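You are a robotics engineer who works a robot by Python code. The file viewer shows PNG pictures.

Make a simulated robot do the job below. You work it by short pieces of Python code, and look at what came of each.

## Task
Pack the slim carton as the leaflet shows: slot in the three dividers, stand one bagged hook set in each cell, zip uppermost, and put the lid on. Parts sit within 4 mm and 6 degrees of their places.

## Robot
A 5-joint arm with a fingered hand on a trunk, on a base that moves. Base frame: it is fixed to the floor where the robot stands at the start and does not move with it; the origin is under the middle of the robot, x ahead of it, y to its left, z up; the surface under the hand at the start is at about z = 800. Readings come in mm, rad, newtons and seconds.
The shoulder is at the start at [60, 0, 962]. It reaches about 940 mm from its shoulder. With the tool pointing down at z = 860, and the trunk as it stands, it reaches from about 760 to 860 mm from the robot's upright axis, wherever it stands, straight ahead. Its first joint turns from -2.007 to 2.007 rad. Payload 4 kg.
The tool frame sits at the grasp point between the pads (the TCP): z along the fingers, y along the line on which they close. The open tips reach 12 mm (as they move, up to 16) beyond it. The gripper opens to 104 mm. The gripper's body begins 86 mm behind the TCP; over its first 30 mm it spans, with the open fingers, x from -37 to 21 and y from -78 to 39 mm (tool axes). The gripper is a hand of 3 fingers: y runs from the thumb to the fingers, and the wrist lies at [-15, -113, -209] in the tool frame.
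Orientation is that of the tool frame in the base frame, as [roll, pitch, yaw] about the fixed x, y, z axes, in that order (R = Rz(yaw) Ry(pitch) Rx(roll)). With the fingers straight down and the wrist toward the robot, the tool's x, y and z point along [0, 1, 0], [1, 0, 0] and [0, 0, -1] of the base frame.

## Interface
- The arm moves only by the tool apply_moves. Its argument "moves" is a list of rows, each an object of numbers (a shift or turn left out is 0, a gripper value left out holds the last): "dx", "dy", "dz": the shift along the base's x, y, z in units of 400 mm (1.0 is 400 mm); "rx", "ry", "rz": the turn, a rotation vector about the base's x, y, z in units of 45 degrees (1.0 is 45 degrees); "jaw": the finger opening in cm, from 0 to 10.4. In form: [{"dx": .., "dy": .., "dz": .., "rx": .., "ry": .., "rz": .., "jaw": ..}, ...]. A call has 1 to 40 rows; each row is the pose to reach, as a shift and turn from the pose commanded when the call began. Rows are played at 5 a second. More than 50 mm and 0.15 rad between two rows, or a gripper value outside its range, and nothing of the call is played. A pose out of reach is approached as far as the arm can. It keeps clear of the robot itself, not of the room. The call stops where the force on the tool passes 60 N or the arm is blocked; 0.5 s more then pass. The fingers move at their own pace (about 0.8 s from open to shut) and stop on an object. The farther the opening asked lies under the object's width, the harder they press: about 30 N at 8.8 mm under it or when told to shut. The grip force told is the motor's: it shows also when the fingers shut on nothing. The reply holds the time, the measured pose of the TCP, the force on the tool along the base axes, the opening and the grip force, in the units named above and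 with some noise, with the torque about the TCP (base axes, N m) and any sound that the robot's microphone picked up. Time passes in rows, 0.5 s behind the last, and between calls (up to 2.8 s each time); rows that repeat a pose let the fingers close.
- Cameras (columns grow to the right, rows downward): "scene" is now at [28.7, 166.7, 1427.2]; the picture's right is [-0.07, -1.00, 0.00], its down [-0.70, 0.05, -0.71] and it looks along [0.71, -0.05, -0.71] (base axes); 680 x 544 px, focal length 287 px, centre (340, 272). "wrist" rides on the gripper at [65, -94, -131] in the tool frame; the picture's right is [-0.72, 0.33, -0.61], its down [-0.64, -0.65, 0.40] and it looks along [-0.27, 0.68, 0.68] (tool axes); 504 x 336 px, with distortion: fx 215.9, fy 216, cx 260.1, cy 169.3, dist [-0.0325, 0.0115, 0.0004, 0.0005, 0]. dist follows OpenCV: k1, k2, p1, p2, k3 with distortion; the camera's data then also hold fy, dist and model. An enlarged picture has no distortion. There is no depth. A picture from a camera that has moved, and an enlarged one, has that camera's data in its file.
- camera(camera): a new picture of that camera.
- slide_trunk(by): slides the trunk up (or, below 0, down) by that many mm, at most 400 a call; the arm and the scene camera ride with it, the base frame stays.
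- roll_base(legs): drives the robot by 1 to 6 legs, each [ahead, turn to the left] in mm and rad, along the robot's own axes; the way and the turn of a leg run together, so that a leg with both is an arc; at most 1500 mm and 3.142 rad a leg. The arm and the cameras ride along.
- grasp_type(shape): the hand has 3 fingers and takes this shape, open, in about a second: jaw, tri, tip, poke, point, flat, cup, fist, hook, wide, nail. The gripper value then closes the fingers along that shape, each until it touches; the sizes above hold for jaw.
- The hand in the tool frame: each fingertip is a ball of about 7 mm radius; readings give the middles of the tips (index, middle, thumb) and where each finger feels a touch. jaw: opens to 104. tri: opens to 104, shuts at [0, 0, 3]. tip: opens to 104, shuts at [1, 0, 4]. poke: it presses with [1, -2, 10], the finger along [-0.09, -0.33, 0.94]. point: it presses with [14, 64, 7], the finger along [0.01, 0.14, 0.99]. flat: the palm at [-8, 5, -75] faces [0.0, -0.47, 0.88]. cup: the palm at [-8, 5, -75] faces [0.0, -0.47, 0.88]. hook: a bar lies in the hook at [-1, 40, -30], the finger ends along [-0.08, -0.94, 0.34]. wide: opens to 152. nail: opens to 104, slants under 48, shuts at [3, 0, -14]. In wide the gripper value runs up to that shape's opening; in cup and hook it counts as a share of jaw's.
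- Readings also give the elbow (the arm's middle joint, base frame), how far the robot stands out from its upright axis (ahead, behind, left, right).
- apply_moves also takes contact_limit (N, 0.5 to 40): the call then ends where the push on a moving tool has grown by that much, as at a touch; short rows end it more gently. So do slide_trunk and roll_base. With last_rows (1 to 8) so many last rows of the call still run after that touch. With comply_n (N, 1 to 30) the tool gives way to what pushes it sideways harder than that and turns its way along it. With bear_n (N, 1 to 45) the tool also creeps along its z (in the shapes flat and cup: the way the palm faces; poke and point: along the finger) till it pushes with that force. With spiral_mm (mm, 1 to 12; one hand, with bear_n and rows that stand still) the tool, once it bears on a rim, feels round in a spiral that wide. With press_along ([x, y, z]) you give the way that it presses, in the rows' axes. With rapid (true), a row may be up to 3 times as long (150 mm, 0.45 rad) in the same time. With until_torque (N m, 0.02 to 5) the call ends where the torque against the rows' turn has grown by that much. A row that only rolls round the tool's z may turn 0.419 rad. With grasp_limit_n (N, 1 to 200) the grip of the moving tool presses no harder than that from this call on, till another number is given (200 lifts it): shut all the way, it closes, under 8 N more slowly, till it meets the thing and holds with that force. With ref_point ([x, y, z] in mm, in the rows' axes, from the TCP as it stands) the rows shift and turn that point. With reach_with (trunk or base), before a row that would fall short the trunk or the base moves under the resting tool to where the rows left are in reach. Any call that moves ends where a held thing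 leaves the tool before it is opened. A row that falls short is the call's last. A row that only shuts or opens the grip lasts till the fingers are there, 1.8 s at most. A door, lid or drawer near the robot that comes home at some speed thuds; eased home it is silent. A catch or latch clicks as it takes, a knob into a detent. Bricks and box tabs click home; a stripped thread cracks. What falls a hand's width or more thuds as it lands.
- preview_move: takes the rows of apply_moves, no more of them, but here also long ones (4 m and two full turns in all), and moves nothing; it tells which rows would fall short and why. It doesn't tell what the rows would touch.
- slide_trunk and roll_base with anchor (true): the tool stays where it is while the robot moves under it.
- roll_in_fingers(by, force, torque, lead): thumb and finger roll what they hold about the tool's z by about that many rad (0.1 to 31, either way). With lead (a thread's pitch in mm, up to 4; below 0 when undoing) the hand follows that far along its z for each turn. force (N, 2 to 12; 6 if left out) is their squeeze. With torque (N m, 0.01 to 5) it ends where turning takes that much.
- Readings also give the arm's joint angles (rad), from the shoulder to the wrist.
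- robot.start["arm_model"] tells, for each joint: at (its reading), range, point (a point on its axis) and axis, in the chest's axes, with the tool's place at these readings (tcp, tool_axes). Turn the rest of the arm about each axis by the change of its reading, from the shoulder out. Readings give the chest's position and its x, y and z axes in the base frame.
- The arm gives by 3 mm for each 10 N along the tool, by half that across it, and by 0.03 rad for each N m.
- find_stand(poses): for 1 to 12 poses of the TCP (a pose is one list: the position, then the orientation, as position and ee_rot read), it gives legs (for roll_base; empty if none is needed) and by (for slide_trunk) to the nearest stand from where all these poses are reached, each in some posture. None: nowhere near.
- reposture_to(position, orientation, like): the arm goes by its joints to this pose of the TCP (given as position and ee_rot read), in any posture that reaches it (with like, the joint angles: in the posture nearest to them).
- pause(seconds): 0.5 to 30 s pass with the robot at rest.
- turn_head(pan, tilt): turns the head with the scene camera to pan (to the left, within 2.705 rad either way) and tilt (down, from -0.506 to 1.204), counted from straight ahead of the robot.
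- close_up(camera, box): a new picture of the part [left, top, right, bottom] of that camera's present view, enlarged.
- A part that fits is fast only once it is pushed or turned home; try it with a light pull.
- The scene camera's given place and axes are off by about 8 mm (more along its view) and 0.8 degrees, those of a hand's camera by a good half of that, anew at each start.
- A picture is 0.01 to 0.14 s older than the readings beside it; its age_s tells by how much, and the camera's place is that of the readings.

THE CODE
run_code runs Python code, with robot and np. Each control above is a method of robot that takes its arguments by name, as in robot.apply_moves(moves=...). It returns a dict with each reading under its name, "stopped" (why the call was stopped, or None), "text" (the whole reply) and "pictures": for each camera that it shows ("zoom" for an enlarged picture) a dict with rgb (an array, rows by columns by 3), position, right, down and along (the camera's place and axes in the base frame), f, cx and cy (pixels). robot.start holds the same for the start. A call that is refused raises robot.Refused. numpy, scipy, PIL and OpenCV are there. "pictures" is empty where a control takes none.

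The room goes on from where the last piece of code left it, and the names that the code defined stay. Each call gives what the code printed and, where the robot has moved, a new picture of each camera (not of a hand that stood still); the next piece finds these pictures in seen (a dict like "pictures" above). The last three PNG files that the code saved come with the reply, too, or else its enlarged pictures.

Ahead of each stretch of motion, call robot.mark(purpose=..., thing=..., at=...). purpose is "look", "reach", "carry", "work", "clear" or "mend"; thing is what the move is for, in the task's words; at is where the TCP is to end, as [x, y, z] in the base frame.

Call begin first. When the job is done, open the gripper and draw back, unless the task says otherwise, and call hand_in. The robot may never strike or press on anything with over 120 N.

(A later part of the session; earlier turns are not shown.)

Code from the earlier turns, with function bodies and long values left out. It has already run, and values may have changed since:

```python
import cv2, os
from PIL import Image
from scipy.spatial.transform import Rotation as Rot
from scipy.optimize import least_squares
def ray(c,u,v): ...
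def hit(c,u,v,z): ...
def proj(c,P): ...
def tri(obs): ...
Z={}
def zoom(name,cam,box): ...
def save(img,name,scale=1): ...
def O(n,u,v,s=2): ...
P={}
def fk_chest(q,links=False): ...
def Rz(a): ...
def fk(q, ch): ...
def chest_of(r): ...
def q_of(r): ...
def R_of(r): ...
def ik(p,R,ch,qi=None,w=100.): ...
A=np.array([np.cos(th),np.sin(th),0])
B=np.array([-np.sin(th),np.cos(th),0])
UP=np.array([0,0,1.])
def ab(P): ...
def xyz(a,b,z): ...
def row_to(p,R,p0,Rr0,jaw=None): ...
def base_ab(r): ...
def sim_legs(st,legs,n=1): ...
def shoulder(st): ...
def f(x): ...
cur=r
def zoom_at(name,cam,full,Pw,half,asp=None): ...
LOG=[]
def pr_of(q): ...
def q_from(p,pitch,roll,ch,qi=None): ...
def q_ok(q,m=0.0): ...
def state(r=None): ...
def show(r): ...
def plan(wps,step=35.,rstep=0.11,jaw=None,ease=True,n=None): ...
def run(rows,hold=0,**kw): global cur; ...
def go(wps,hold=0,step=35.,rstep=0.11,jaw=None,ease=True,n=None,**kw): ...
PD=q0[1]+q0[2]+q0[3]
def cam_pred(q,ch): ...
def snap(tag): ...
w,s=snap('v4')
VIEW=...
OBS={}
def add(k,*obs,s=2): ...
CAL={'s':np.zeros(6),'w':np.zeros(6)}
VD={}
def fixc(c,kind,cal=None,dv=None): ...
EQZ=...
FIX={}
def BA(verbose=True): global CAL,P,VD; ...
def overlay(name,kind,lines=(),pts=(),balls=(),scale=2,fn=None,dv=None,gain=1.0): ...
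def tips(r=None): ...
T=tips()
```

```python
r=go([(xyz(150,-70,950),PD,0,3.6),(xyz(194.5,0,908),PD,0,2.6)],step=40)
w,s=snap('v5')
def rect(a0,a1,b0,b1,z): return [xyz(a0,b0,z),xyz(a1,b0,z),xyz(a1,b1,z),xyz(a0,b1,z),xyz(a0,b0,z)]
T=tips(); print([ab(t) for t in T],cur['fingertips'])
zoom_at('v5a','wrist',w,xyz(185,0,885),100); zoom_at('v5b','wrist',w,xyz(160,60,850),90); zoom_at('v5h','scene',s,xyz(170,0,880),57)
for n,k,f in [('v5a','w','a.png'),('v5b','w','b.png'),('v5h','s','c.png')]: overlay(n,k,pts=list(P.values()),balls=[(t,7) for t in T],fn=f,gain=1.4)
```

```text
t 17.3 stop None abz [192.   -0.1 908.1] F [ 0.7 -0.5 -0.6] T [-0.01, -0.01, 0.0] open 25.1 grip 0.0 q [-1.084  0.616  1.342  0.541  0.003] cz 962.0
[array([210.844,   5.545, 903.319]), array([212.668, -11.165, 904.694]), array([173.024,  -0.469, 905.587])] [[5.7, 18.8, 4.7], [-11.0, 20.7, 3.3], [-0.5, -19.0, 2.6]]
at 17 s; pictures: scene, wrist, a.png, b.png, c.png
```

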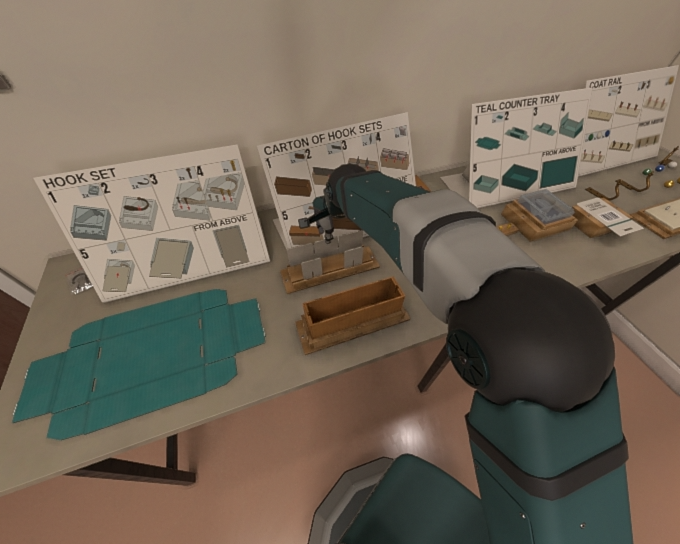

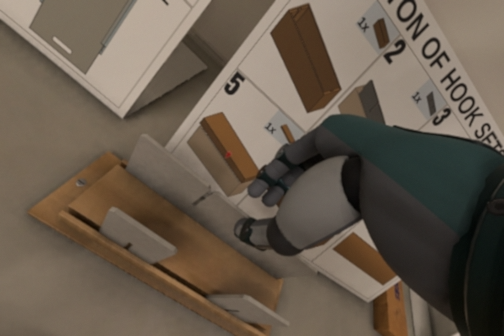

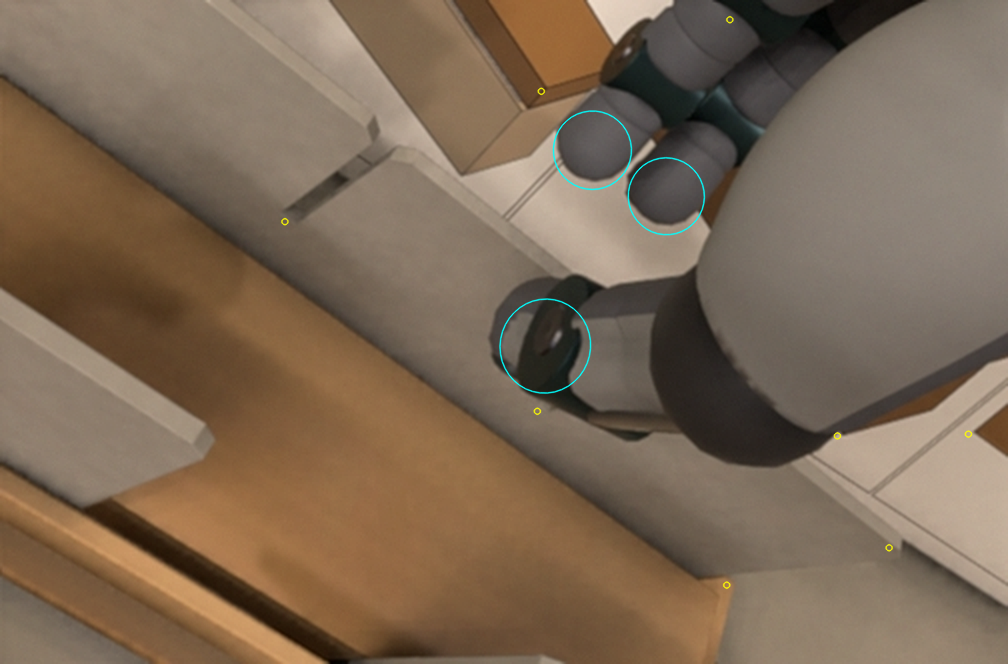

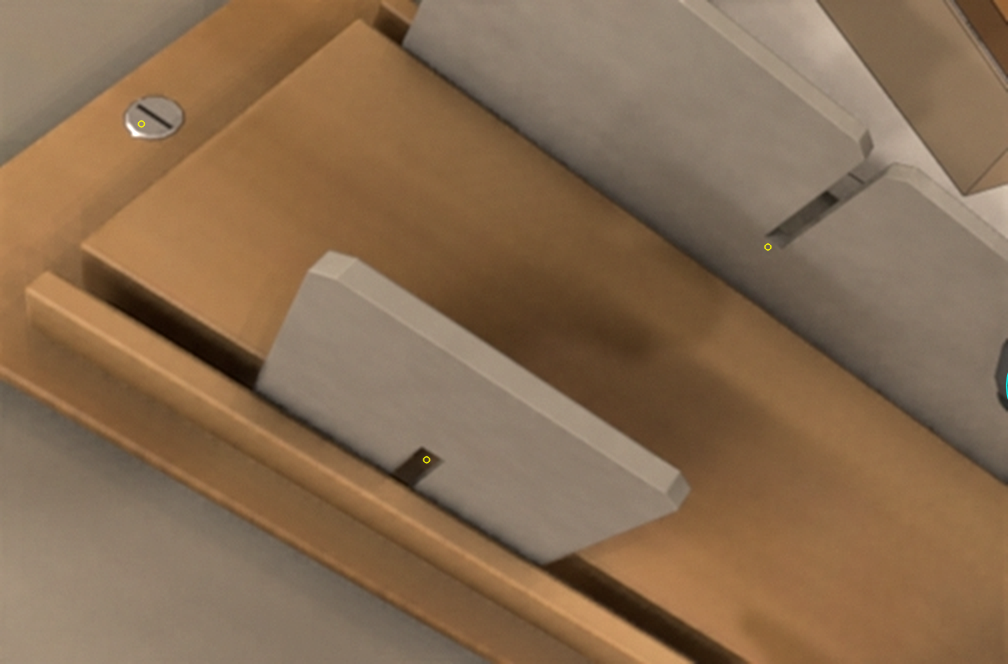

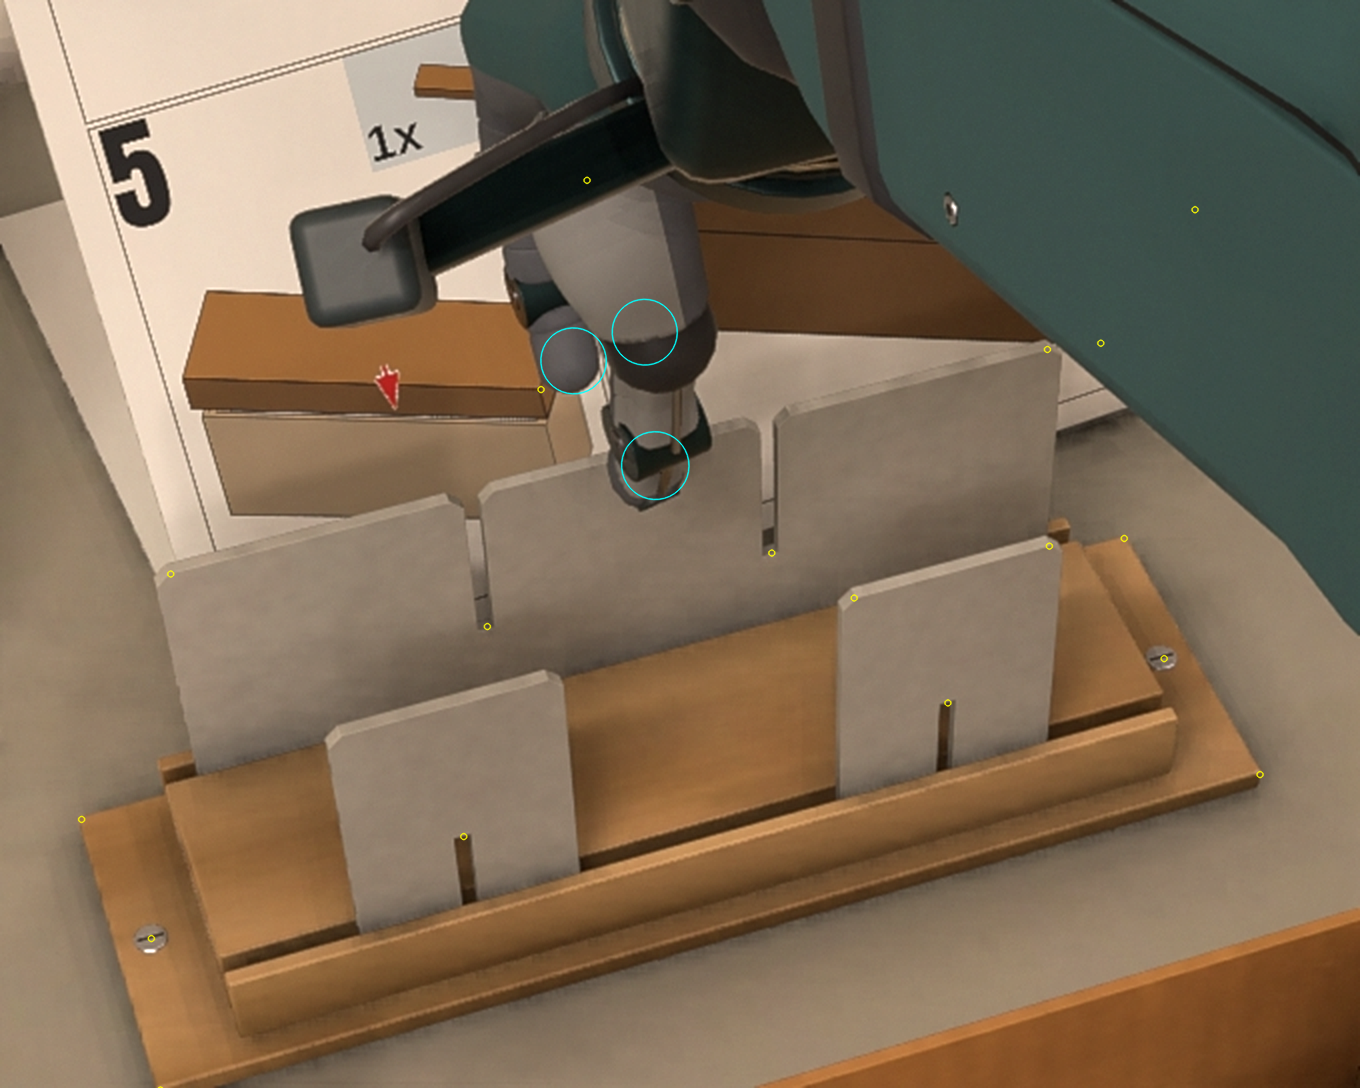

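```python
VIEW.update({'v5a':'5w','v5b':'5w','v5h':'5s'})
add('rackscrewL',('v5b',154,117),('v5h',151,938)); add('rackscrewR',('v5h',1162,657))
add('L_slot1',('v5a',290,215),('v5b',773,241),('v5h',485,629)); add('L_slot2',('v5h',769,554)); add('S1_slot',('v5b',434,454),('v5h',463,836)); add('S2_slot',('v5h',947,701))
add('rack_farR',('v5a',733,577),('v5h',1124,539)); add('lf_5fr',('v5a',543,90)); add('lf_rectBL',('v5a',974,431)); add('L_topRf',('v5a',893,540))
add('t5i',('v5a',594,142),('v5h',567,360)); add('t5m',('v5a',665,187)); add('t5t',('v5a',541,330),('v5h',647,470))
for k,t in zip(['t5i','t5m','t5t'],T): FIX[k]=(t,0.9)
OBS['lf_boxbot']=[o for o in OBS['lf_boxbot'] if o[0]!='w_rack']
BA()
for r_ in [robot.start]+LOG:
    ch_,q_,p_,R_=state(r_); print((np.array(r_['position'])-p_).round(1),Rot.from_matrix(R_of(r_)@R_.T).as_rotvec().round(4),ab(p_))
```

```text
cal {'s': array([ 2.357, -5.005, 11.859, -0.   ,  0.002,  0.011]), 'w': array([ 1.006,  3.002, -4.522,  0.003,  0.002, -0.   ])} sd [1.716 1.968 1.562 0.003 0.002 0.002 0.712 0.823 1.042 0.003 0.003 0.002]
{'0s': array([ 0.152, -0.217,  0.099,  0.   , -0.   , -0.   ]), '0w': array([ 0.064, -0.412, -0.006,  0.003,  0.001,  0.001]), '3s': array([-0.016,  0.161, -0.02 , -0.   ,  0.   ,  0.   ]), '4s': array([-0.175, -0.043,  0.034, -0.   ,  0.   ,  0.   ]), '4w': array([-0.016,  0.066,  0.197, -0.   ,  0.   , -0.002]), '5s': array([ 0.068,  0.041, -0.045,  0.   ,  0.   ,  0.   ]), '5w': array([-0.009,  0.448, -0.319, -0.001, -0.001,  0.001])}
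c_farL [ 25.1 106.5 897.1] [0.8 0.7 1. ]
c_nearL [-31.5 106.7 897.1] [0.8 0.7 1. ]
c_farR [  24.5 -104.5  897.1] [0.7 0.5 0.9]
c_nearR [ -32.2 -104.5  897.1] [0.7 0.6 0.9]
screwL [ -3.3 122.8 808.6] [0.9 0.8 1.3]
base_nearL [-45.3 130.6 807.8] [0.9 0.8 1.2]
base_farL [ 38.8 130.4 807.9] [0.9 0.8 1.2]
rackscrewL [166.1 122.5 807.4] [1.1 0.8 1.3]
rackscrewR [ 165.  -121.3  807.5] [1.2 0.7 1.3]
rack_nearL [126.8 129.9 805.8] [1.1 0.8 1.2]
rack_farL [205.9 129.7 805.9] [1.2 0.8 1.2]
rack_farR [ 205.3 -128.6  805.9] [1.1 0.7 1.2]
rack_nearR [ 126.  -128.5  805.8] [1.  0.7 1.2]
L_slot1 [192.3  34.  849.2] [1.  0.6 1.1]
L_slot2 [191.7 -32.8 849.2] [1.  0.6 1.1]
S1_slot [137.1  55.5 849.1] [0.9 0.6 1. ]
S2_slot [137.  -54.2 849. ] [0.9 0.6 1. ]
S2_topLf [137.9 -32.2 889.9] [0.9 0.6 1. ]
S2_topRf [137.8 -75.9 889.8] [0.9 0.6 1. ]
L_topRf [193.1 -98.2 889.4] [0.9 0.6 1. ]
L_topLf [193.5  99.3 889.5] [1.2 0.7 1. ]
lf_rectTR [ 301.5 -306.9  878.7] [3.3 1.6 2.4]
lf_rectBR [ 281.5 -308.4  844.3] [3.5 1.7 2.8]
lf_frameBR [ 264.3 -316.9  812. ] [3.8 2.  3.3]
lf_rectBL [ 269.3 -172.3  844.7] [1.5 0.8 1.3]
lf_boxbot [ 255.9 -142.7  820.7] [2.  0.8 2. ]
lf_5fr [257.5   1.2 851.2] [2.8 0.7 2.7]
lf_6fl [284.2 -20.6 887.1] [3.8 0.8 3.1]
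B1_zL [ -15.7 -223.4  813.9] [0.9 0.8 1.6]
B1_zR [ -12.7 -277.8  812.7] [1.  1.1 1.8]
B1_ball [ -49.8 -236.5  811. ] [0.8 0.9 1.5]
B2_zR [  92.5 -296.7  813.1] [1.6 1.3 2. ]
B2_ball [  59.8 -251.7  811.1] [1.2 0.9 1.6]
B3_zR [ -13.1 -398.1  812.8] [1.2 1.7 2. ]
B3_ball [ -39.7 -348.1  811.2] [1.  1.4 1.7]
B4_zL [  94.6 -347.7  813.9] [1.5 1.5 2. ]
B4_ball [  60.1 -359.   810.7] [1.5 1.5 1.9]
B5_zL [ 198.5 -331.2  813.3] [2.9 1.8 2.9]
lid_nlb [ 226.5 -348.3  804.8] [3.8 2.3 3.6]
lid_nlt [ 231.8 -352.3  825.4] [4.4 2.7 3.8]
t4i [  53.8 -233.9  968.6] [0.6 0.5 0.6]
t4m [  46.8 -249.3  968.6] [0.5 0.5 0.6]
t4t [ -17.3 -208.5  970.2] [0.5 0.5 0.6]
B2_zL [  96.7 -243.7  811.8] [2.6 1.6 3. ]
B5_ball [ 163.1 -342.6  811.3] [3.5 2.4 3.6]
t5i [210.9   5.7 903.8] [0.7 0.6 0.8]
t5m [212.7 -10.9 904.6] [0.7 0.6 0.7]
t5t [173.6   0.4 904.9] [0.7 0.6 0.9]
big: [('rackscrewR', 's_rack', array([-1.7,  0.2])), ('L_slot2', 'w_rack', array([-1.5, -0.1])), ('S2_topLf', 'w_rack', array([2.1, 0.6])), ('L_topRf', 'w_rack', array([ 1.7, -0. ])), ('L_topLf', 'w_rack', array([1.5, 0. ])), ('lid_nlt', 'v4l', array([-0.2, -1.7]))]
[ 0.4  0.7 -1. ] [-0.001 -0.001  0.001] [  48.786    5.65  1020.039]
[-1.4 -0.2 -1.3] [0.001 0.003 0.001] [  19.013 -224.107  974.563]
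[-1.1 -0.7 -0.6] [-0.001  0.001 -0.003] [193.263   0.373 908.736]
at 17 s; pictures: none, as the robot has not moved
```

```python
r=go([(xyz(195,0.5,884),PD,0,2.6)],n=3)
r=run([{'jaw':0}],hold=1,grasp_limit_n=14)
print(r['text'])
w,s=snap('v6'); T=tips()
zoom_at('v6a','wrist',w,xyz(192,10,880),70); zoom_at('v6h','scene',s,xyz(170,0,870),57)
for n,k,f in [('v6a','w','a.png'),('v6h','s','c.png')]: overlay(n,k,pts=[P[x] for x in ['L_slot1','L_slot2','L_topRf','L_topLf']],fn=f,gain=1.4)
```

```text
t 18.8 stop None abz [195.1   1.5 885.5] F [0.7 0.8 0.2] T [0.0, 0.01, 0.01] open 25.2 grip 0.0 q [-1.084  0.644  1.367  0.483 -0.002] cz 962.0
t 20.6 stop None abz [195.2   1.5 885.4] F [ 0.4  0.4 -0.4] T [0.0, -0.04, -0.01] open 0.0 grip 14.0 q [-1.084  0.644  1.367  0.483 -0.002] cz 962.0
    mean force: [-0.02, -0.24, 0.11]
    touch: [[4.4, -0.3, 4.7], [-12.3, -0.9, 4.2], [-0.7, -4.2, 1.1]]
time: 20.6
position: [707.3, 36.7, 885.4]
ee_rot: [3.136, 0.0, 1.79]
force: [0.3, 0.5, -0.4]
mean force: [-0.02, -0.24, 0.11]
wrist_torque: [0.0, -0.04, -0.01]
opening: 0.0
finger_force: 14.0
shape: jaw
fingertips: [[4.8, 3.3, 3.4], [-12.6, 3.7, 4.2], [0.2, -8.8, 2.8]]
touch: [[4.4, -0.3, 4.7], [-12.3, -0.9, 4.2], [-0.7, -4.2, 1.1]]
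joint angles: [-1.084, 0.644, 0.0, 1.367, 0.0, 0.483, -0.002]
elbow: [269.9, -77.6, 1210.4]
joints allow a turn about the tool's z of: [0.0, 0.0]
trunk travel left (down, up): [-475.0, 515.0]
robot x, y, heading: [5.6, -85.1, -0.866]
stands out: [407.0, 286.0, 656.0, 326.0]
chest position: [4.5, -81.5, 962.0]
chest axes: [[0.6482, -0.7615, 0.0], [0.7615, 0.6482, -0.0003], [0.0002, 0.0002, 1.0]]
head pan, tilt: [0.749, 0.902]
at 21 s; pictures: scene, wrist, a.png, c.png
```

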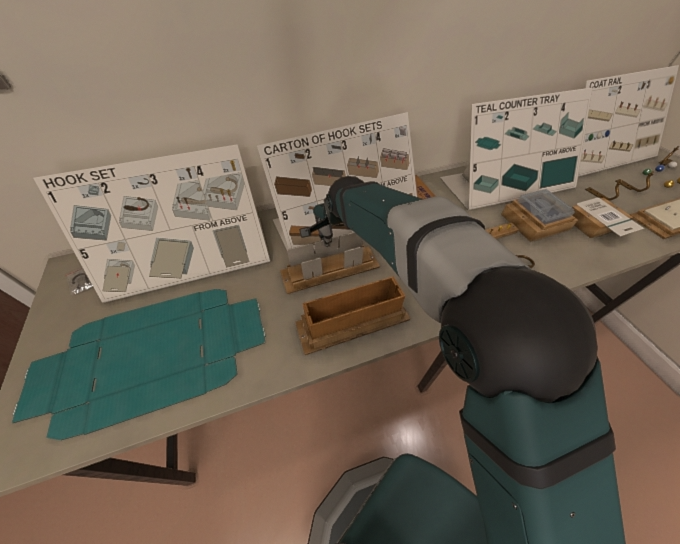

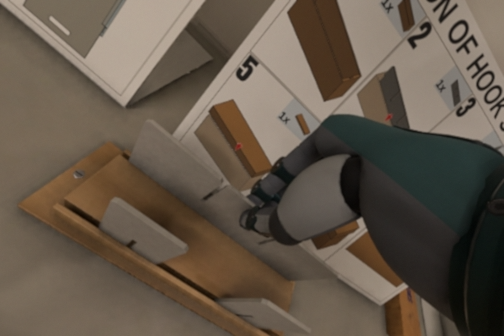

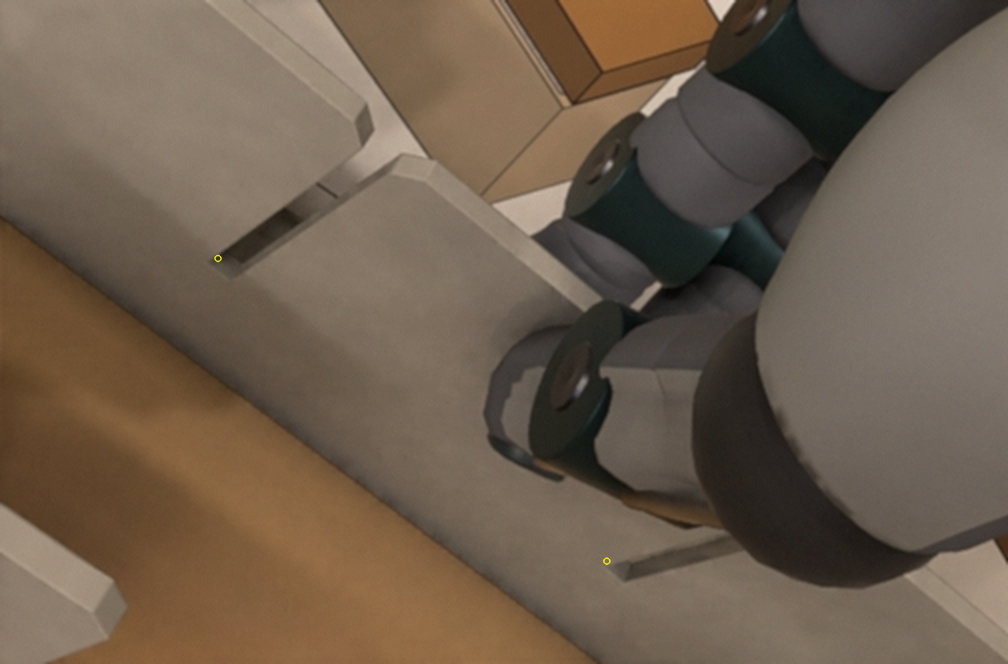

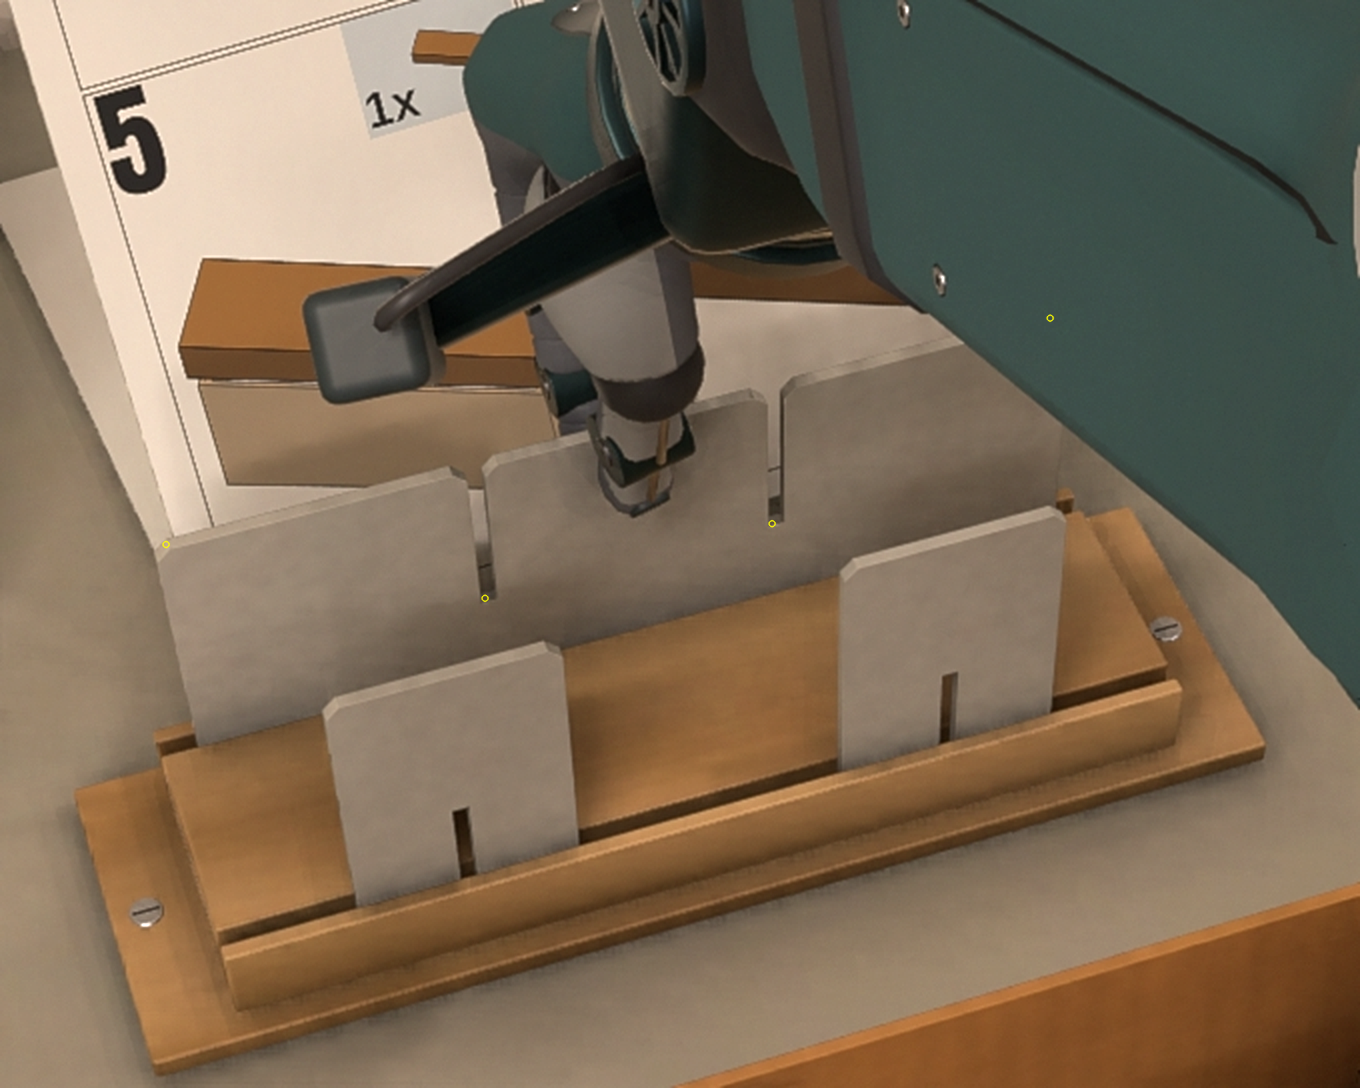

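```python
robot.mark(purpose='carry',thing='long divider',at=list(xyz(-2,1,892)))
r=go([(xyz(195,1,915),PD,0),(xyz(192,1,975),PD,0),(xyz(150,1,998),PD,0),(xyz(40,1,998),PD,0),(xyz(-2,1.3,986),PD,0)],step=28,hold=1)
print(r['text'])
w,s=snap('v7'); T=tips()
zoom_at('v7a','wrist',w,xyz(-3,70,920),100); zoom_at('v7b','wrist',w,xyz(-3,-70,910),70); zoom_at('v7h','scene',s,xyz(0,0,920),68)
for n,k,f in [('v7a','w','a.png'),('v7b','w','b.png'),('v7h','s','c.png')]: overlay(n,k,pts=[P[x] for x in ['c_farL','c_nearL','c_farR','c_nearR','screwL']],fn=f,gain=1.4)
```

```text
t 23.4 stop None abz [ -0.7   0.7 983.9] F [ 0.1 -0.2 -0.8] T [0.0, -0.03, 0.01] open 0.0 grip 14.7 q [-1.086 -0.01   1.995  0.506  0.   ] cz 962.0
    touch: [[5.7, -1.5, 4.6], [-11.9, -0.5, 2.1], [0.6, -3.9, 2.9]]
time: 23.4
position: [516.2, -6.5, 983.9]
ee_rot: [3.135, 0.0, 1.79]
force: [0.1, -0.2, -0.8]
wrist_torque: [0.0, -0.03, 0.01]
opening: 0.0
finger_force: 14.7
shape: jaw
fingertips: [[6.0, 4.4, 4.7], [-12.6, 3.7, 4.2], [0.2, -8.1, 3.2]]
touch: [[5.7, -1.5, 4.6], [-11.9, -0.5, 2.1], [0.6, -3.9, 2.9]]
joint angles: [-1.086, -0.01, 0.0, 1.995, 0.0, 0.506, 0.0]
elbow: [79.2, -115.6, 1300.8]
joints allow a turn about the tool's z of: [0.0, 0.0]
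trunk travel left (down, up): [-475.0, 515.0]
robot x, y, heading: [5.6, -85.1, -0.866]
stands out: [315.0, 286.0, 482.0, 326.0]
chest position: [4.4, -81.6, 962.0]
chest axes: [[0.6482, -0.7615, 0.0], [0.7615, 0.6482, -0.0001], [0.0, 0.0001, 1.0]]
head pan, tilt: [0.749, 0.902]
at 23 s; pictures: scene, wrist, a.png, b.png, c.png
```

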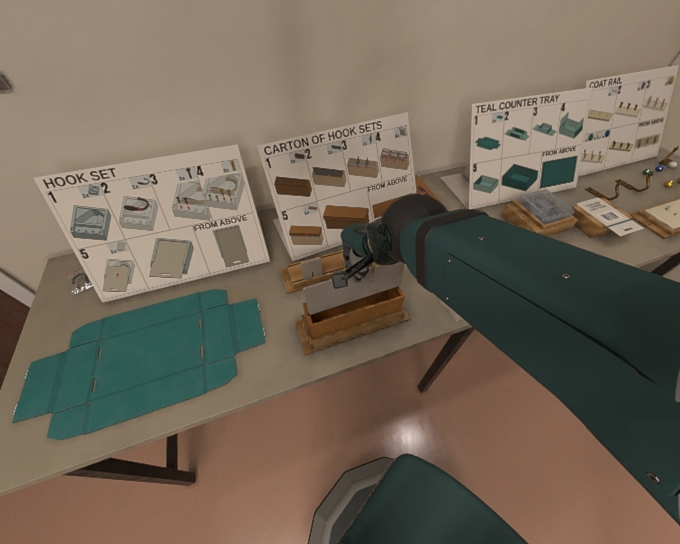

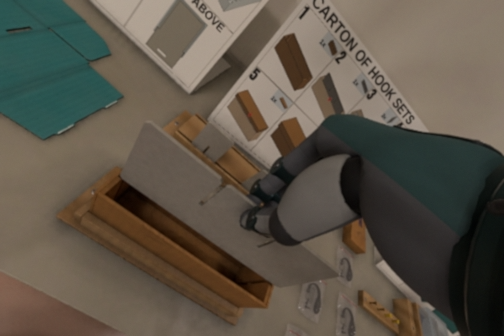

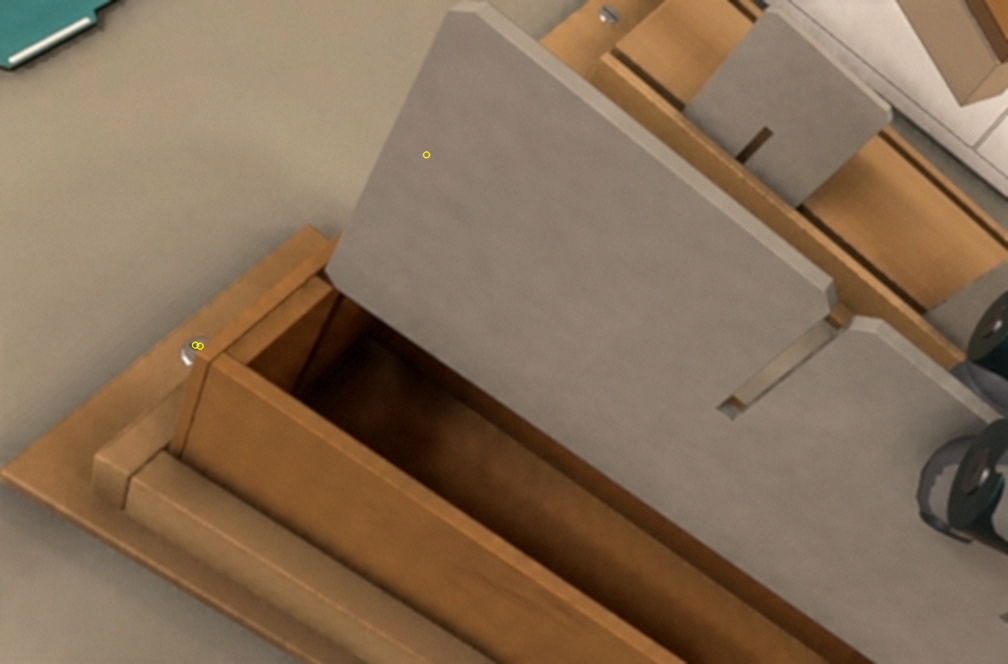

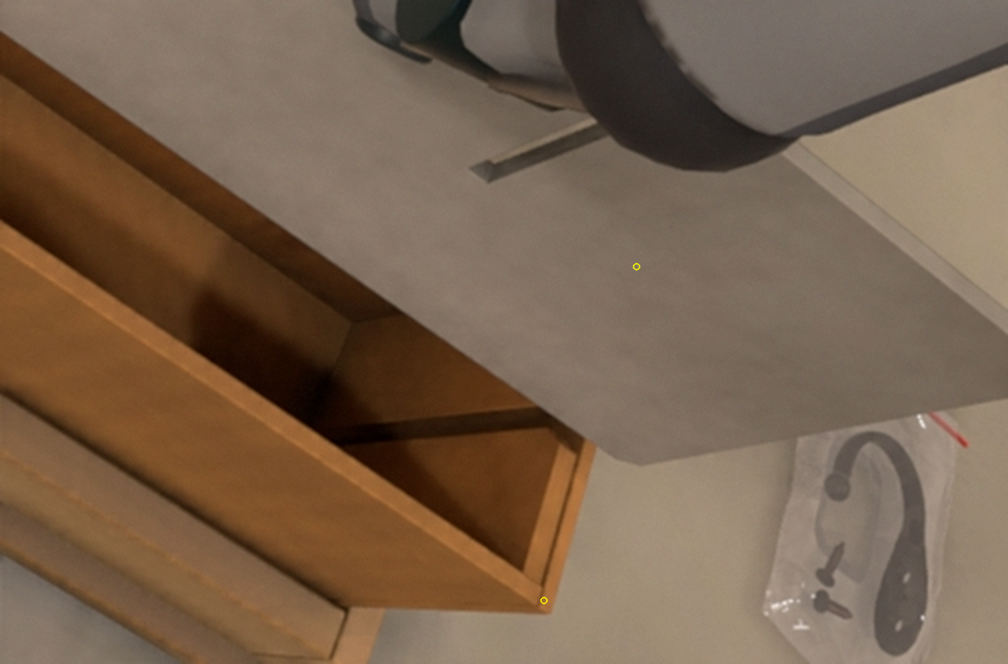

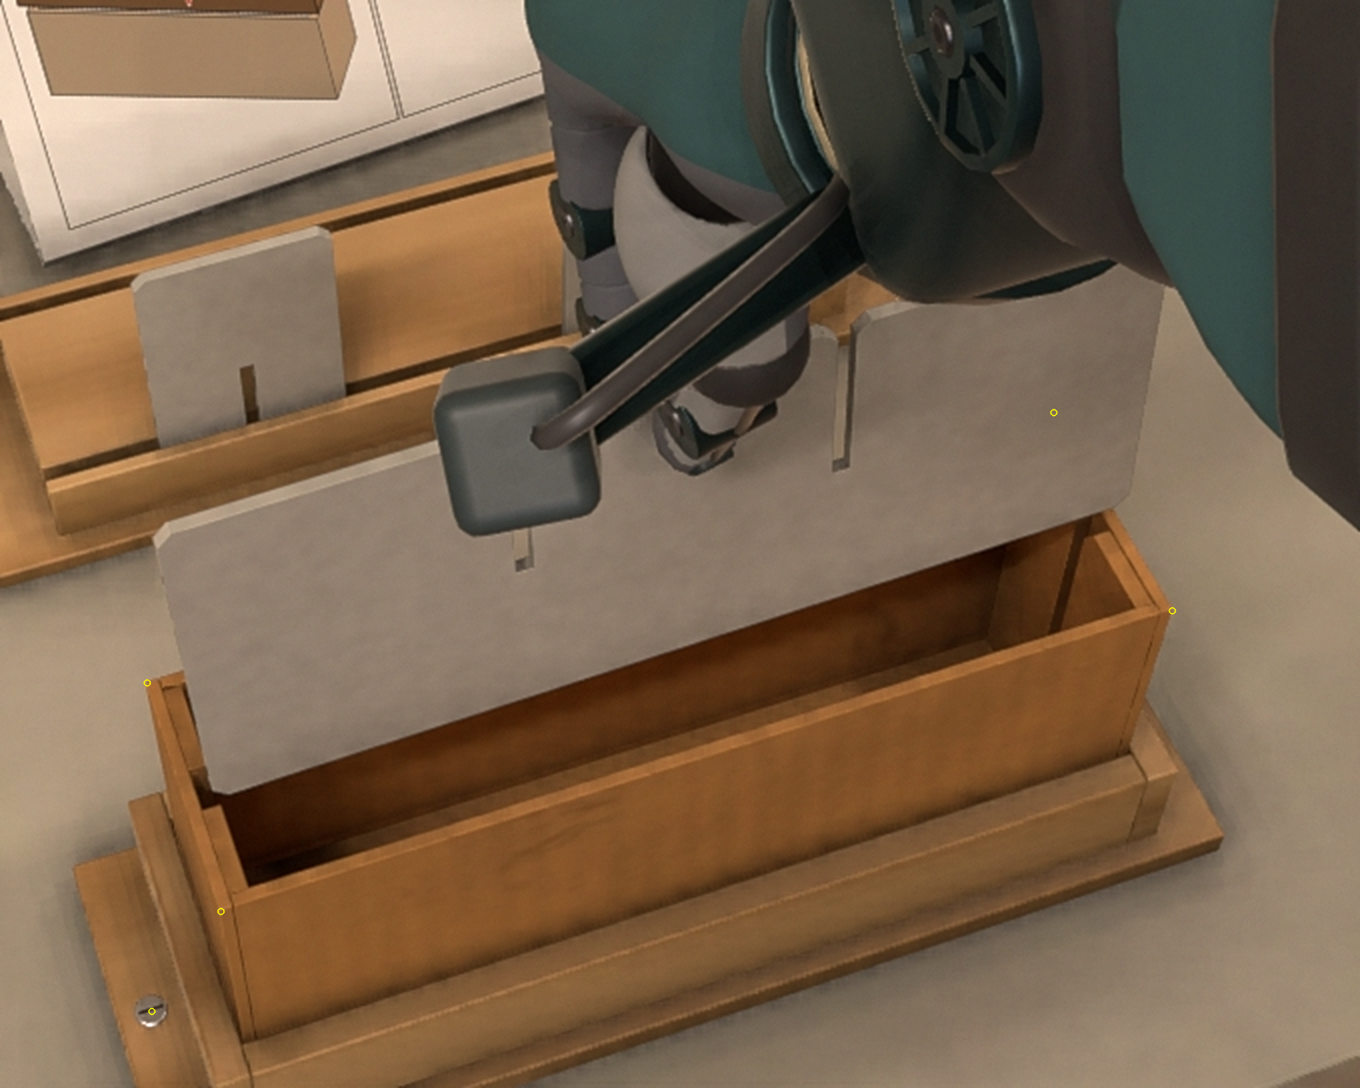

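```python
VIEW.update({'v7a':'7w','v7b':'7w','v7h':'7s'})
add('c_nearL',('v7a',195,353),('v7h',221,911)); add('c_nearR',('v7b',551,613),('v7h',1172,610)); add('c_farL',('v7h',147,682)); add('base_farL',('v7a',309,225),('v7h',74,866)); add('S1_slot',('v7a',769,130),('v7h',247,366)); add('rackscrewL',('v7a',609,14)); add('screwL',('v7h',151,1011))
add('h_slot1',('v7a',725,413),('v7h',524,571)); add('h_slot2',('v7b',480,176),('v7h',841,470)); add('h_topL',('v7a',471,12),('v7h',171,531))
add('h_botL',('v7a',337,288),('v7h',229,795)); add('h_sideL',('v7a',326,269),('v7h',213,790)); add('h_botR',('v7b',612,460),('v7h',1114,508)); add('h_sideR',('v7b',642,466),('v7h',1129,494))
add('c_slotLn',('v7a',313,277),('v7h',203,811),('s3c',177,627),('w_cartonL',453,301))
add('c_slotLf',('s3c',164,583),('w_cartonL',507,223))
BA(False); print(CAL,VD['7w'],VD['7s'])
for k in P:
    if k[:2] in('h_','c_'): print(k,ab(P[k]).round(1))
```

```text
big: [('rackscrewR', 's_rack', array([-1.6,  0.2])), ('L_slot2', 'w_rack', array([-1.6, -0.1])), ('S2_topLf', 'w_rack', array([2. , 0.6])), ('L_topRf', 'w_rack', array([ 1.6, -0.1])), ('L_topLf', 'w_rack', array([1.6, 0. ])), ('lid_nlt', 'v4l', array([-0.2, -1.7]))]
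{'s': array([ 3.129, -4.556, 11.879,  0.   ,  0.002,  0.011]), 'w': array([ 1.061,  3.069, -4.255,  0.005,  0.001, -0.   ])} [-0.103 -0.477  0.519  0.001 -0.001  0.001] [ 0.015  0.058  0.017 -0.     0.     0.   ]
c_farL [ 24.9 106.3 897. ]
c_nearL [-31.7 106.5 897. ]
c_farR [  24.6 -104.7  897.1]
c_nearR [ -32.1 -104.8  897. ]
h_slot1 [ -3.   31.7 939.6]
h_slot2 [ -9.1 -32.9 951.6]
h_topL [ -5.5  99.7 989.1]
h_botL [-10.8  98.1 903.6]
h_sideL [-10.8 101.2 907.5]
h_botR [-11.7 -99.1 909.7]
h_sideR [ -11.3 -102.3  913.3]
c_slotLn [ -8.5 103.5 896.6]
c_slotLf [  1.5 103.4 896.8]
at 23 s; pictures: none, as the robot has not moved
```

```python
TM=np.array([A,B,UP]).T
def camv(n): return fixc(Z[n],VIEW[n][-1],dv=VD.get(VIEW[n]))
def fit_rigid(model,obs,x0,prior=None,sig=0.8):
    """model(ex)-> dict of local pts ; x=[a,b,z,rot(3),extra]"""
    cams={n:camv(n) for k in obs for n,_,_ in obs[k]}
    def W(x):
        R=Rot.from_rotvec(x[3:6]).as_matrix(); return {k:xyz(*(x[:3]+R@np.array(p))) for k,p in model(x[6:]).items()}
    def res(x):
        w=W(x); o=[]
        for k in obs:
            for n,u,v in obs[k]: o+=list((proj(cams[n],w[k])[0]-[u,v])/sig)
        if prior: o+=list(prior(x))
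        return np.array(o)
    s=least_squares(res,x0,loss='soft_l1',x_scale='jac'); sd=np.sqrt(np.diag(np.linalg.pinv(s.jac.T@s.jac)))
    return s.x,sd,W(s.x),res(s.x)*sig
def longm(e):
    H,ch_=e; L=98.75
    return dict(h_slot1=(-1.5,33.4,-40.3),h_slot2=(-1.5,-33.4,-40.3),h_topL=(-1.5,L,0),h_botL=(-1.5,L,-H),h_botR=(-1.5,-L,-H),h_sideL=(-1.5,L+ch_,-H+ch_),h_sideR=(-1.5,-L-ch_,-H+ch_))
hob={k:OBS.pop(k) for k in list(OBS) if k.startswith('h_')}
x,sd,Wp,e=fit_rigid(longm,hob,[-3,0,988,0,0,0,82,3],prior=lambda x:[(x[6]-82)/1.5,(x[7]-3)/0.3])
print(x,sd,e.round(1)); 
for k in Wp: print(k,ab(Wp[k]).round(1))
print(ab(state()[2]))
```

```text
[ -3.769   0.991 990.18   -0.021   0.076  -0.001  82.978   3.104] [0.383 0.17  0.413 0.002 0.006 0.002 0.535 0.161] [-0.3 -0.6  0.3 -2.2 -0.2 -1.2 -0.1 -1.   0.1  0.9  0.3  1.9 -0.5 -0.2  0.2 -1.  -0.7  0.1 -0.2 -0.5  1.  -0.1  0.5  0.3 -0.6  0.4  0.3  0.6  0.5  0.3]
h_slot1 [ -8.3  33.6 949.4]
h_slot2 [ -8.3 -33.2 950.8]
h_topL [ -5.3  99.7 988.3]
h_botL [-11.6  98.  905.5]
h_botR [-11.5 -99.4 909.6]
h_sideL [-11.3 101.2 908.6]
h_sideR [ -11.3 -102.5  912.8]
[ -0.492   1.288 984.662]
at 23 s; pictures: none, as the robot has not moved
```

```python
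def grab_frame(x):
    ch,q,p,R=state(); Ro=TM@Rot.from_rotvec(x[3:6]).as_matrix(); po=xyz(*x[:3]); return R.T@(po-p),R.T@Ro
def obj_pose(q,ch,G):
    p,R=fk(q,ch); return p+R@G[0],R@G[1]
def solve_obj(G,local,target_ab,Rab=np.eye(3),w=(1,1,1),qi=None,ch=None):
    """put the object's local point at target; orientation as near to Rab as the arm can (weights about a,b,z)"""
    ch=state()[0] if ch is None else ch; qi=state()[1] if qi is None else qi
    def f(q):
        po,Ro=obj_pose(q,ch,G); e=Rot.from_matrix(TM.T@Ro@Rab.T).as_rotvec()
        return np.r_[(ab(po+Ro@np.array(local))-target_ab)*10,e*100*np.array(w)]
    s=least_squares(f,qi,method='lm'); q=s.x; e=f(q)[3:]/100/np.array(w)
    return (fk(q,ch)[0],*pr_of(q)),np.degrees(e),q
G=grab_frame(x); Rc_=Rz(-0.002)
wp,e,q=solve_obj(G,(0,0,-83),[-3.6,0.9,899.5],Rc_,w=(0.45,1,1)); print(ab(wp[0]),wp[1:],e)
r=go([wp],n=4,hold=1)
w,s=snap('v8')
def plate_lines(po,Ro,Lh=101.8,H=83,c=3,t=1.5):
    pl=[(Lh-c,0),(Lh,-c),(Lh,-H+c),(Lh-c,-H),(-Lh+c,-H),(-Lh,-H+c),(-Lh,-c),(-Lh+c,0),(Lh-c,0)]
    return [[po+Ro@np.array([-t,y,z]) for y,z in pl]]
po,Ro=obj_pose(q_of(cur),chest_of(cur),G)
zoom_at('v8a','wrist',w,xyz(-3,95,900),50); zoom_at('v8b','wrist',w,xyz(-3,-95,900),42); zoom_at('v8h','scene',s,xyz(0,0,915),68)
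for n,k,f in [('v8a','w','a.png'),('v8b','w','b.png'),('v8h','s','c.png')]: overlay(n,k,lines=plate_lines(po,Ro),pts=[P[x] for x in ['c_farL','c_nearL','c_farR','c_nearR','c_slotLn']],fn=f,gain=1.5)
```

```text
[  0.089   2.533 977.237] (np.float64(2.414988480247994), np.float64(0.006620162790175457)) [-0.912  0.    -0.132]
t 24.5 stop None abz [ -0.9   1.  977.6] F [-0.6 -0.1  0.1] T [-0.02, 0.0, -0.02] open 0.0 grip 13.8 q [-1.086 -0.037  2.068  0.387  0.003] cz 962.0
    touch: [[5.8, -1.0, 4.1], [-12.2, -0.8, 3.4], [0.0, -3.7, 2.5]]
at 25 s; pictures: scene, wrist, a.png, b.png, c.png
```

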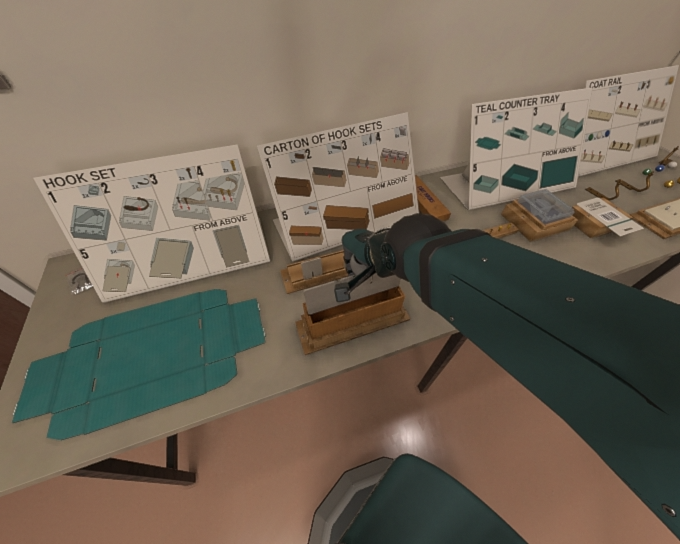

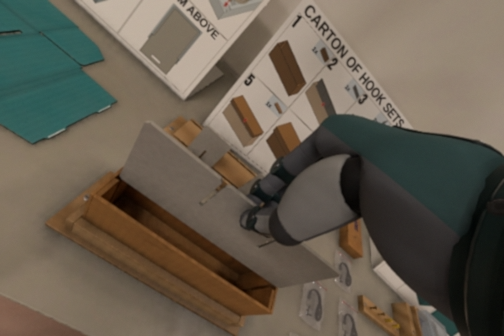

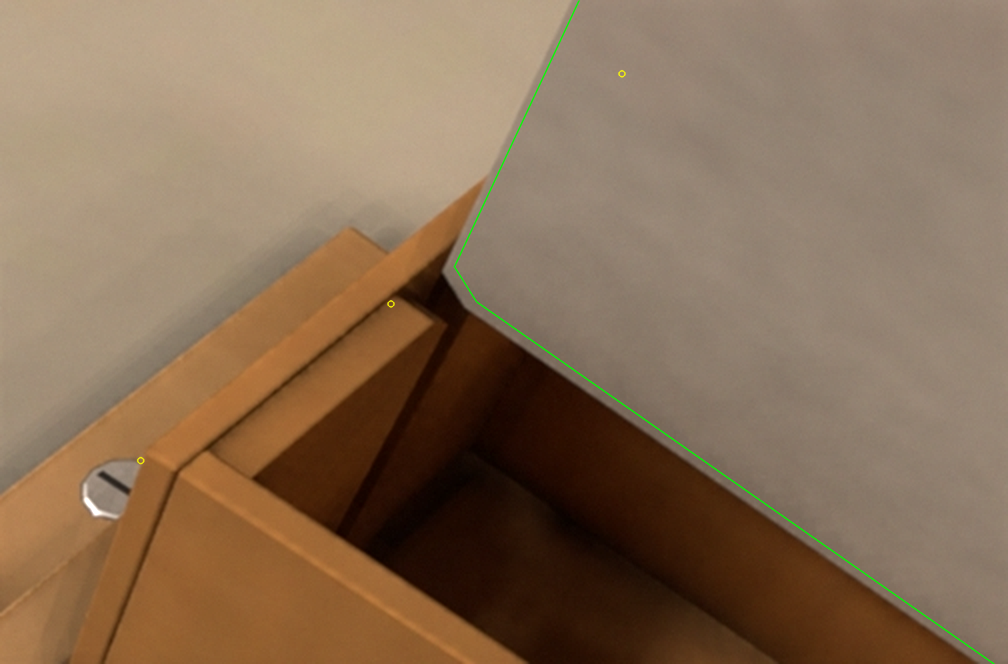

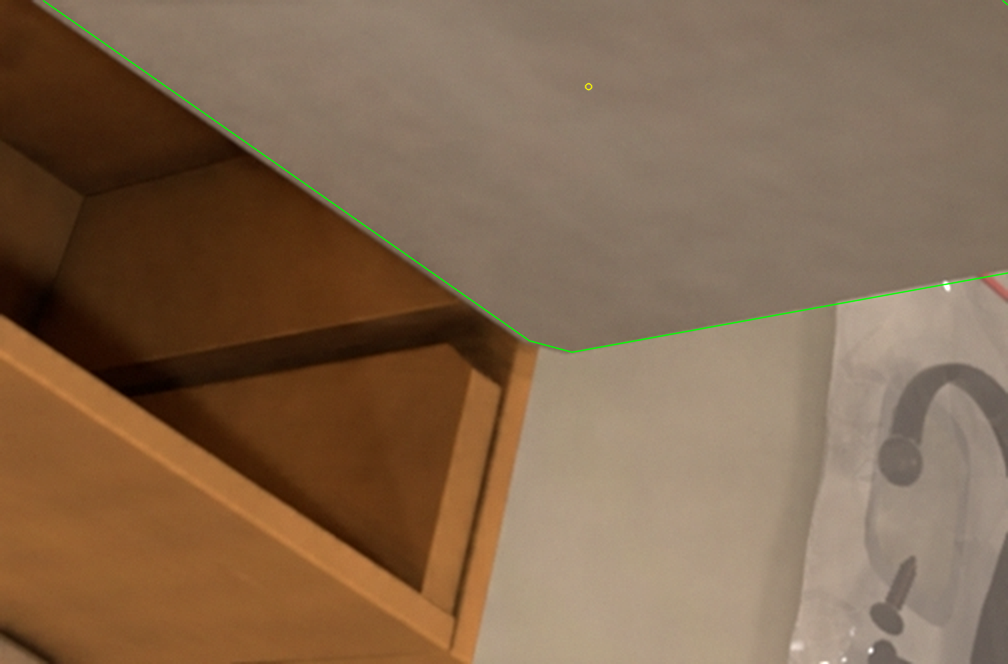

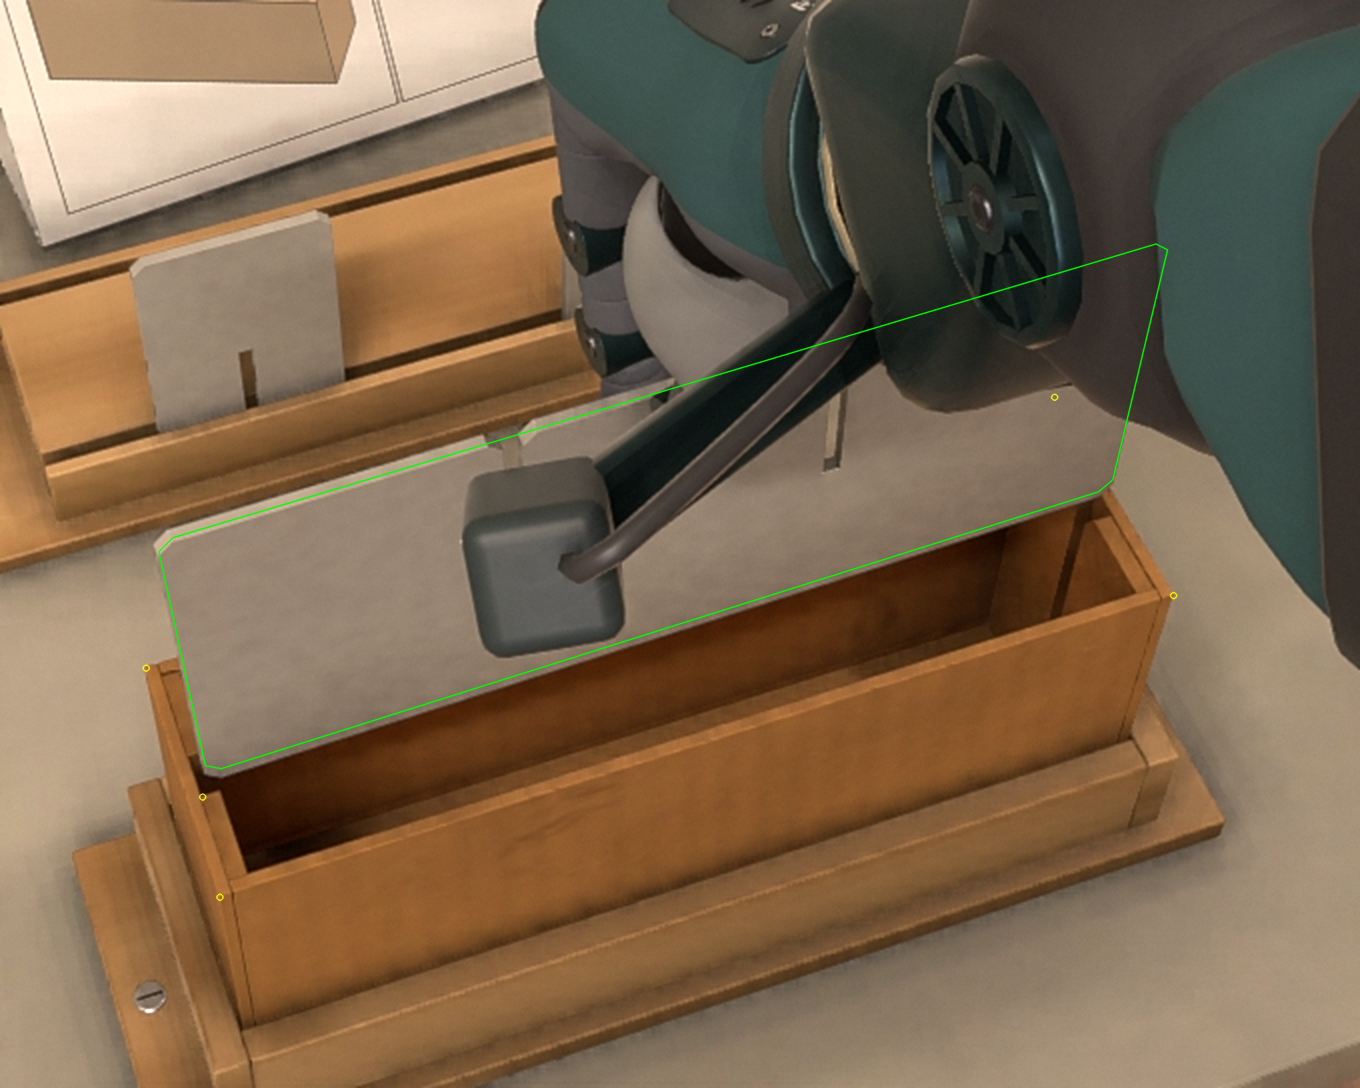

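```python
pit,rol=wp[1],wp[2]
r=go([(xyz(0.6,2.2,968),pit,rol),(xyz(0.3,1.6,888),pit,rol)],step=9,ease=False,contact_limit=4)
print(r['text'])
w,s=snap('v9')
zoom_at('v9a','wrist',w,xyz(-3,50,890),130); zoom_at('v9h','scene',s,xyz(0,0,880),68)
po,Ro=obj_pose(q_of(cur),chest_of(cur),G)
for n,k,f in [('v9a','w','a.png'),('v9h','s','c.png')]: overlay(n,k,lines=plate_lines(po,Ro),pts=[P[x] for x in ['c_farL','c_nearL','c_farR','c_nearR','c_slotLn']],fn=f,gain=1.5)
```

```text
t 28.7 stop stopped in row 11: the force on the tool changed by as much as was asked; the commanded pose now lies on the row's line, as far along as the tool got abz [  0.1  -0.7 893.6] F [0.4 0.3 1.2] T [-0.01, -0.06, -0.06] open 0.0 grip 14.3 q [-1.082  0.084  2.197  0.133  0.002] cz 962.0
    touch: [[7.7, -1.0, 3.9], [-11.0, -1.3, 3.3], [0.3, -4.5, 3.6]]
time: 28.7
position: [517.3, -7.7, 893.6]
ee_rot: [3.059, -0.001, 1.785]
force: [0.3, 0.4, 1.2]
wrist_torque: [-0.01, -0.06, -0.06]
opening: 0.0
finger_force: 14.3
shape: jaw
fingertips: [[8.4, 2.8, 3.9], [-11.3, 4.3, 4.0], [-0.1, -8.9, 3.0]]
touch: [[7.7, -1.0, 3.9], [-11.0, -1.3, 3.3], [0.3, -4.5, 3.6]]
joint angles: [-1.082, 0.084, 0.0, 2.197, 0.0, 0.133, 0.002]
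elbow: [107.9, -111.8, 1295.2]
joints allow a turn about the tool's z of: [0.0, 0.0]
trunk travel left (down, up): [-475.0, 515.0]
robot x, y, heading: [5.6, -85.1, -0.866]
stands out: [314.0, 286.0, 476.0, 326.0]
chest position: [4.4, -81.5, 962.0]
chest axes: [[0.6482, -0.7614, 0.0], [0.7614, 0.6482, -0.0002], [0.0002, 0.0001, 1.0]]
head pan, tilt: [0.749, 0.902]
stopped in row 11: the force on the tool changed by as much as was asked; the commanded pose now lies on the row's line, as far along as the tool got
at 29 s; pictures: scene, wrist, a.png, c.png
```

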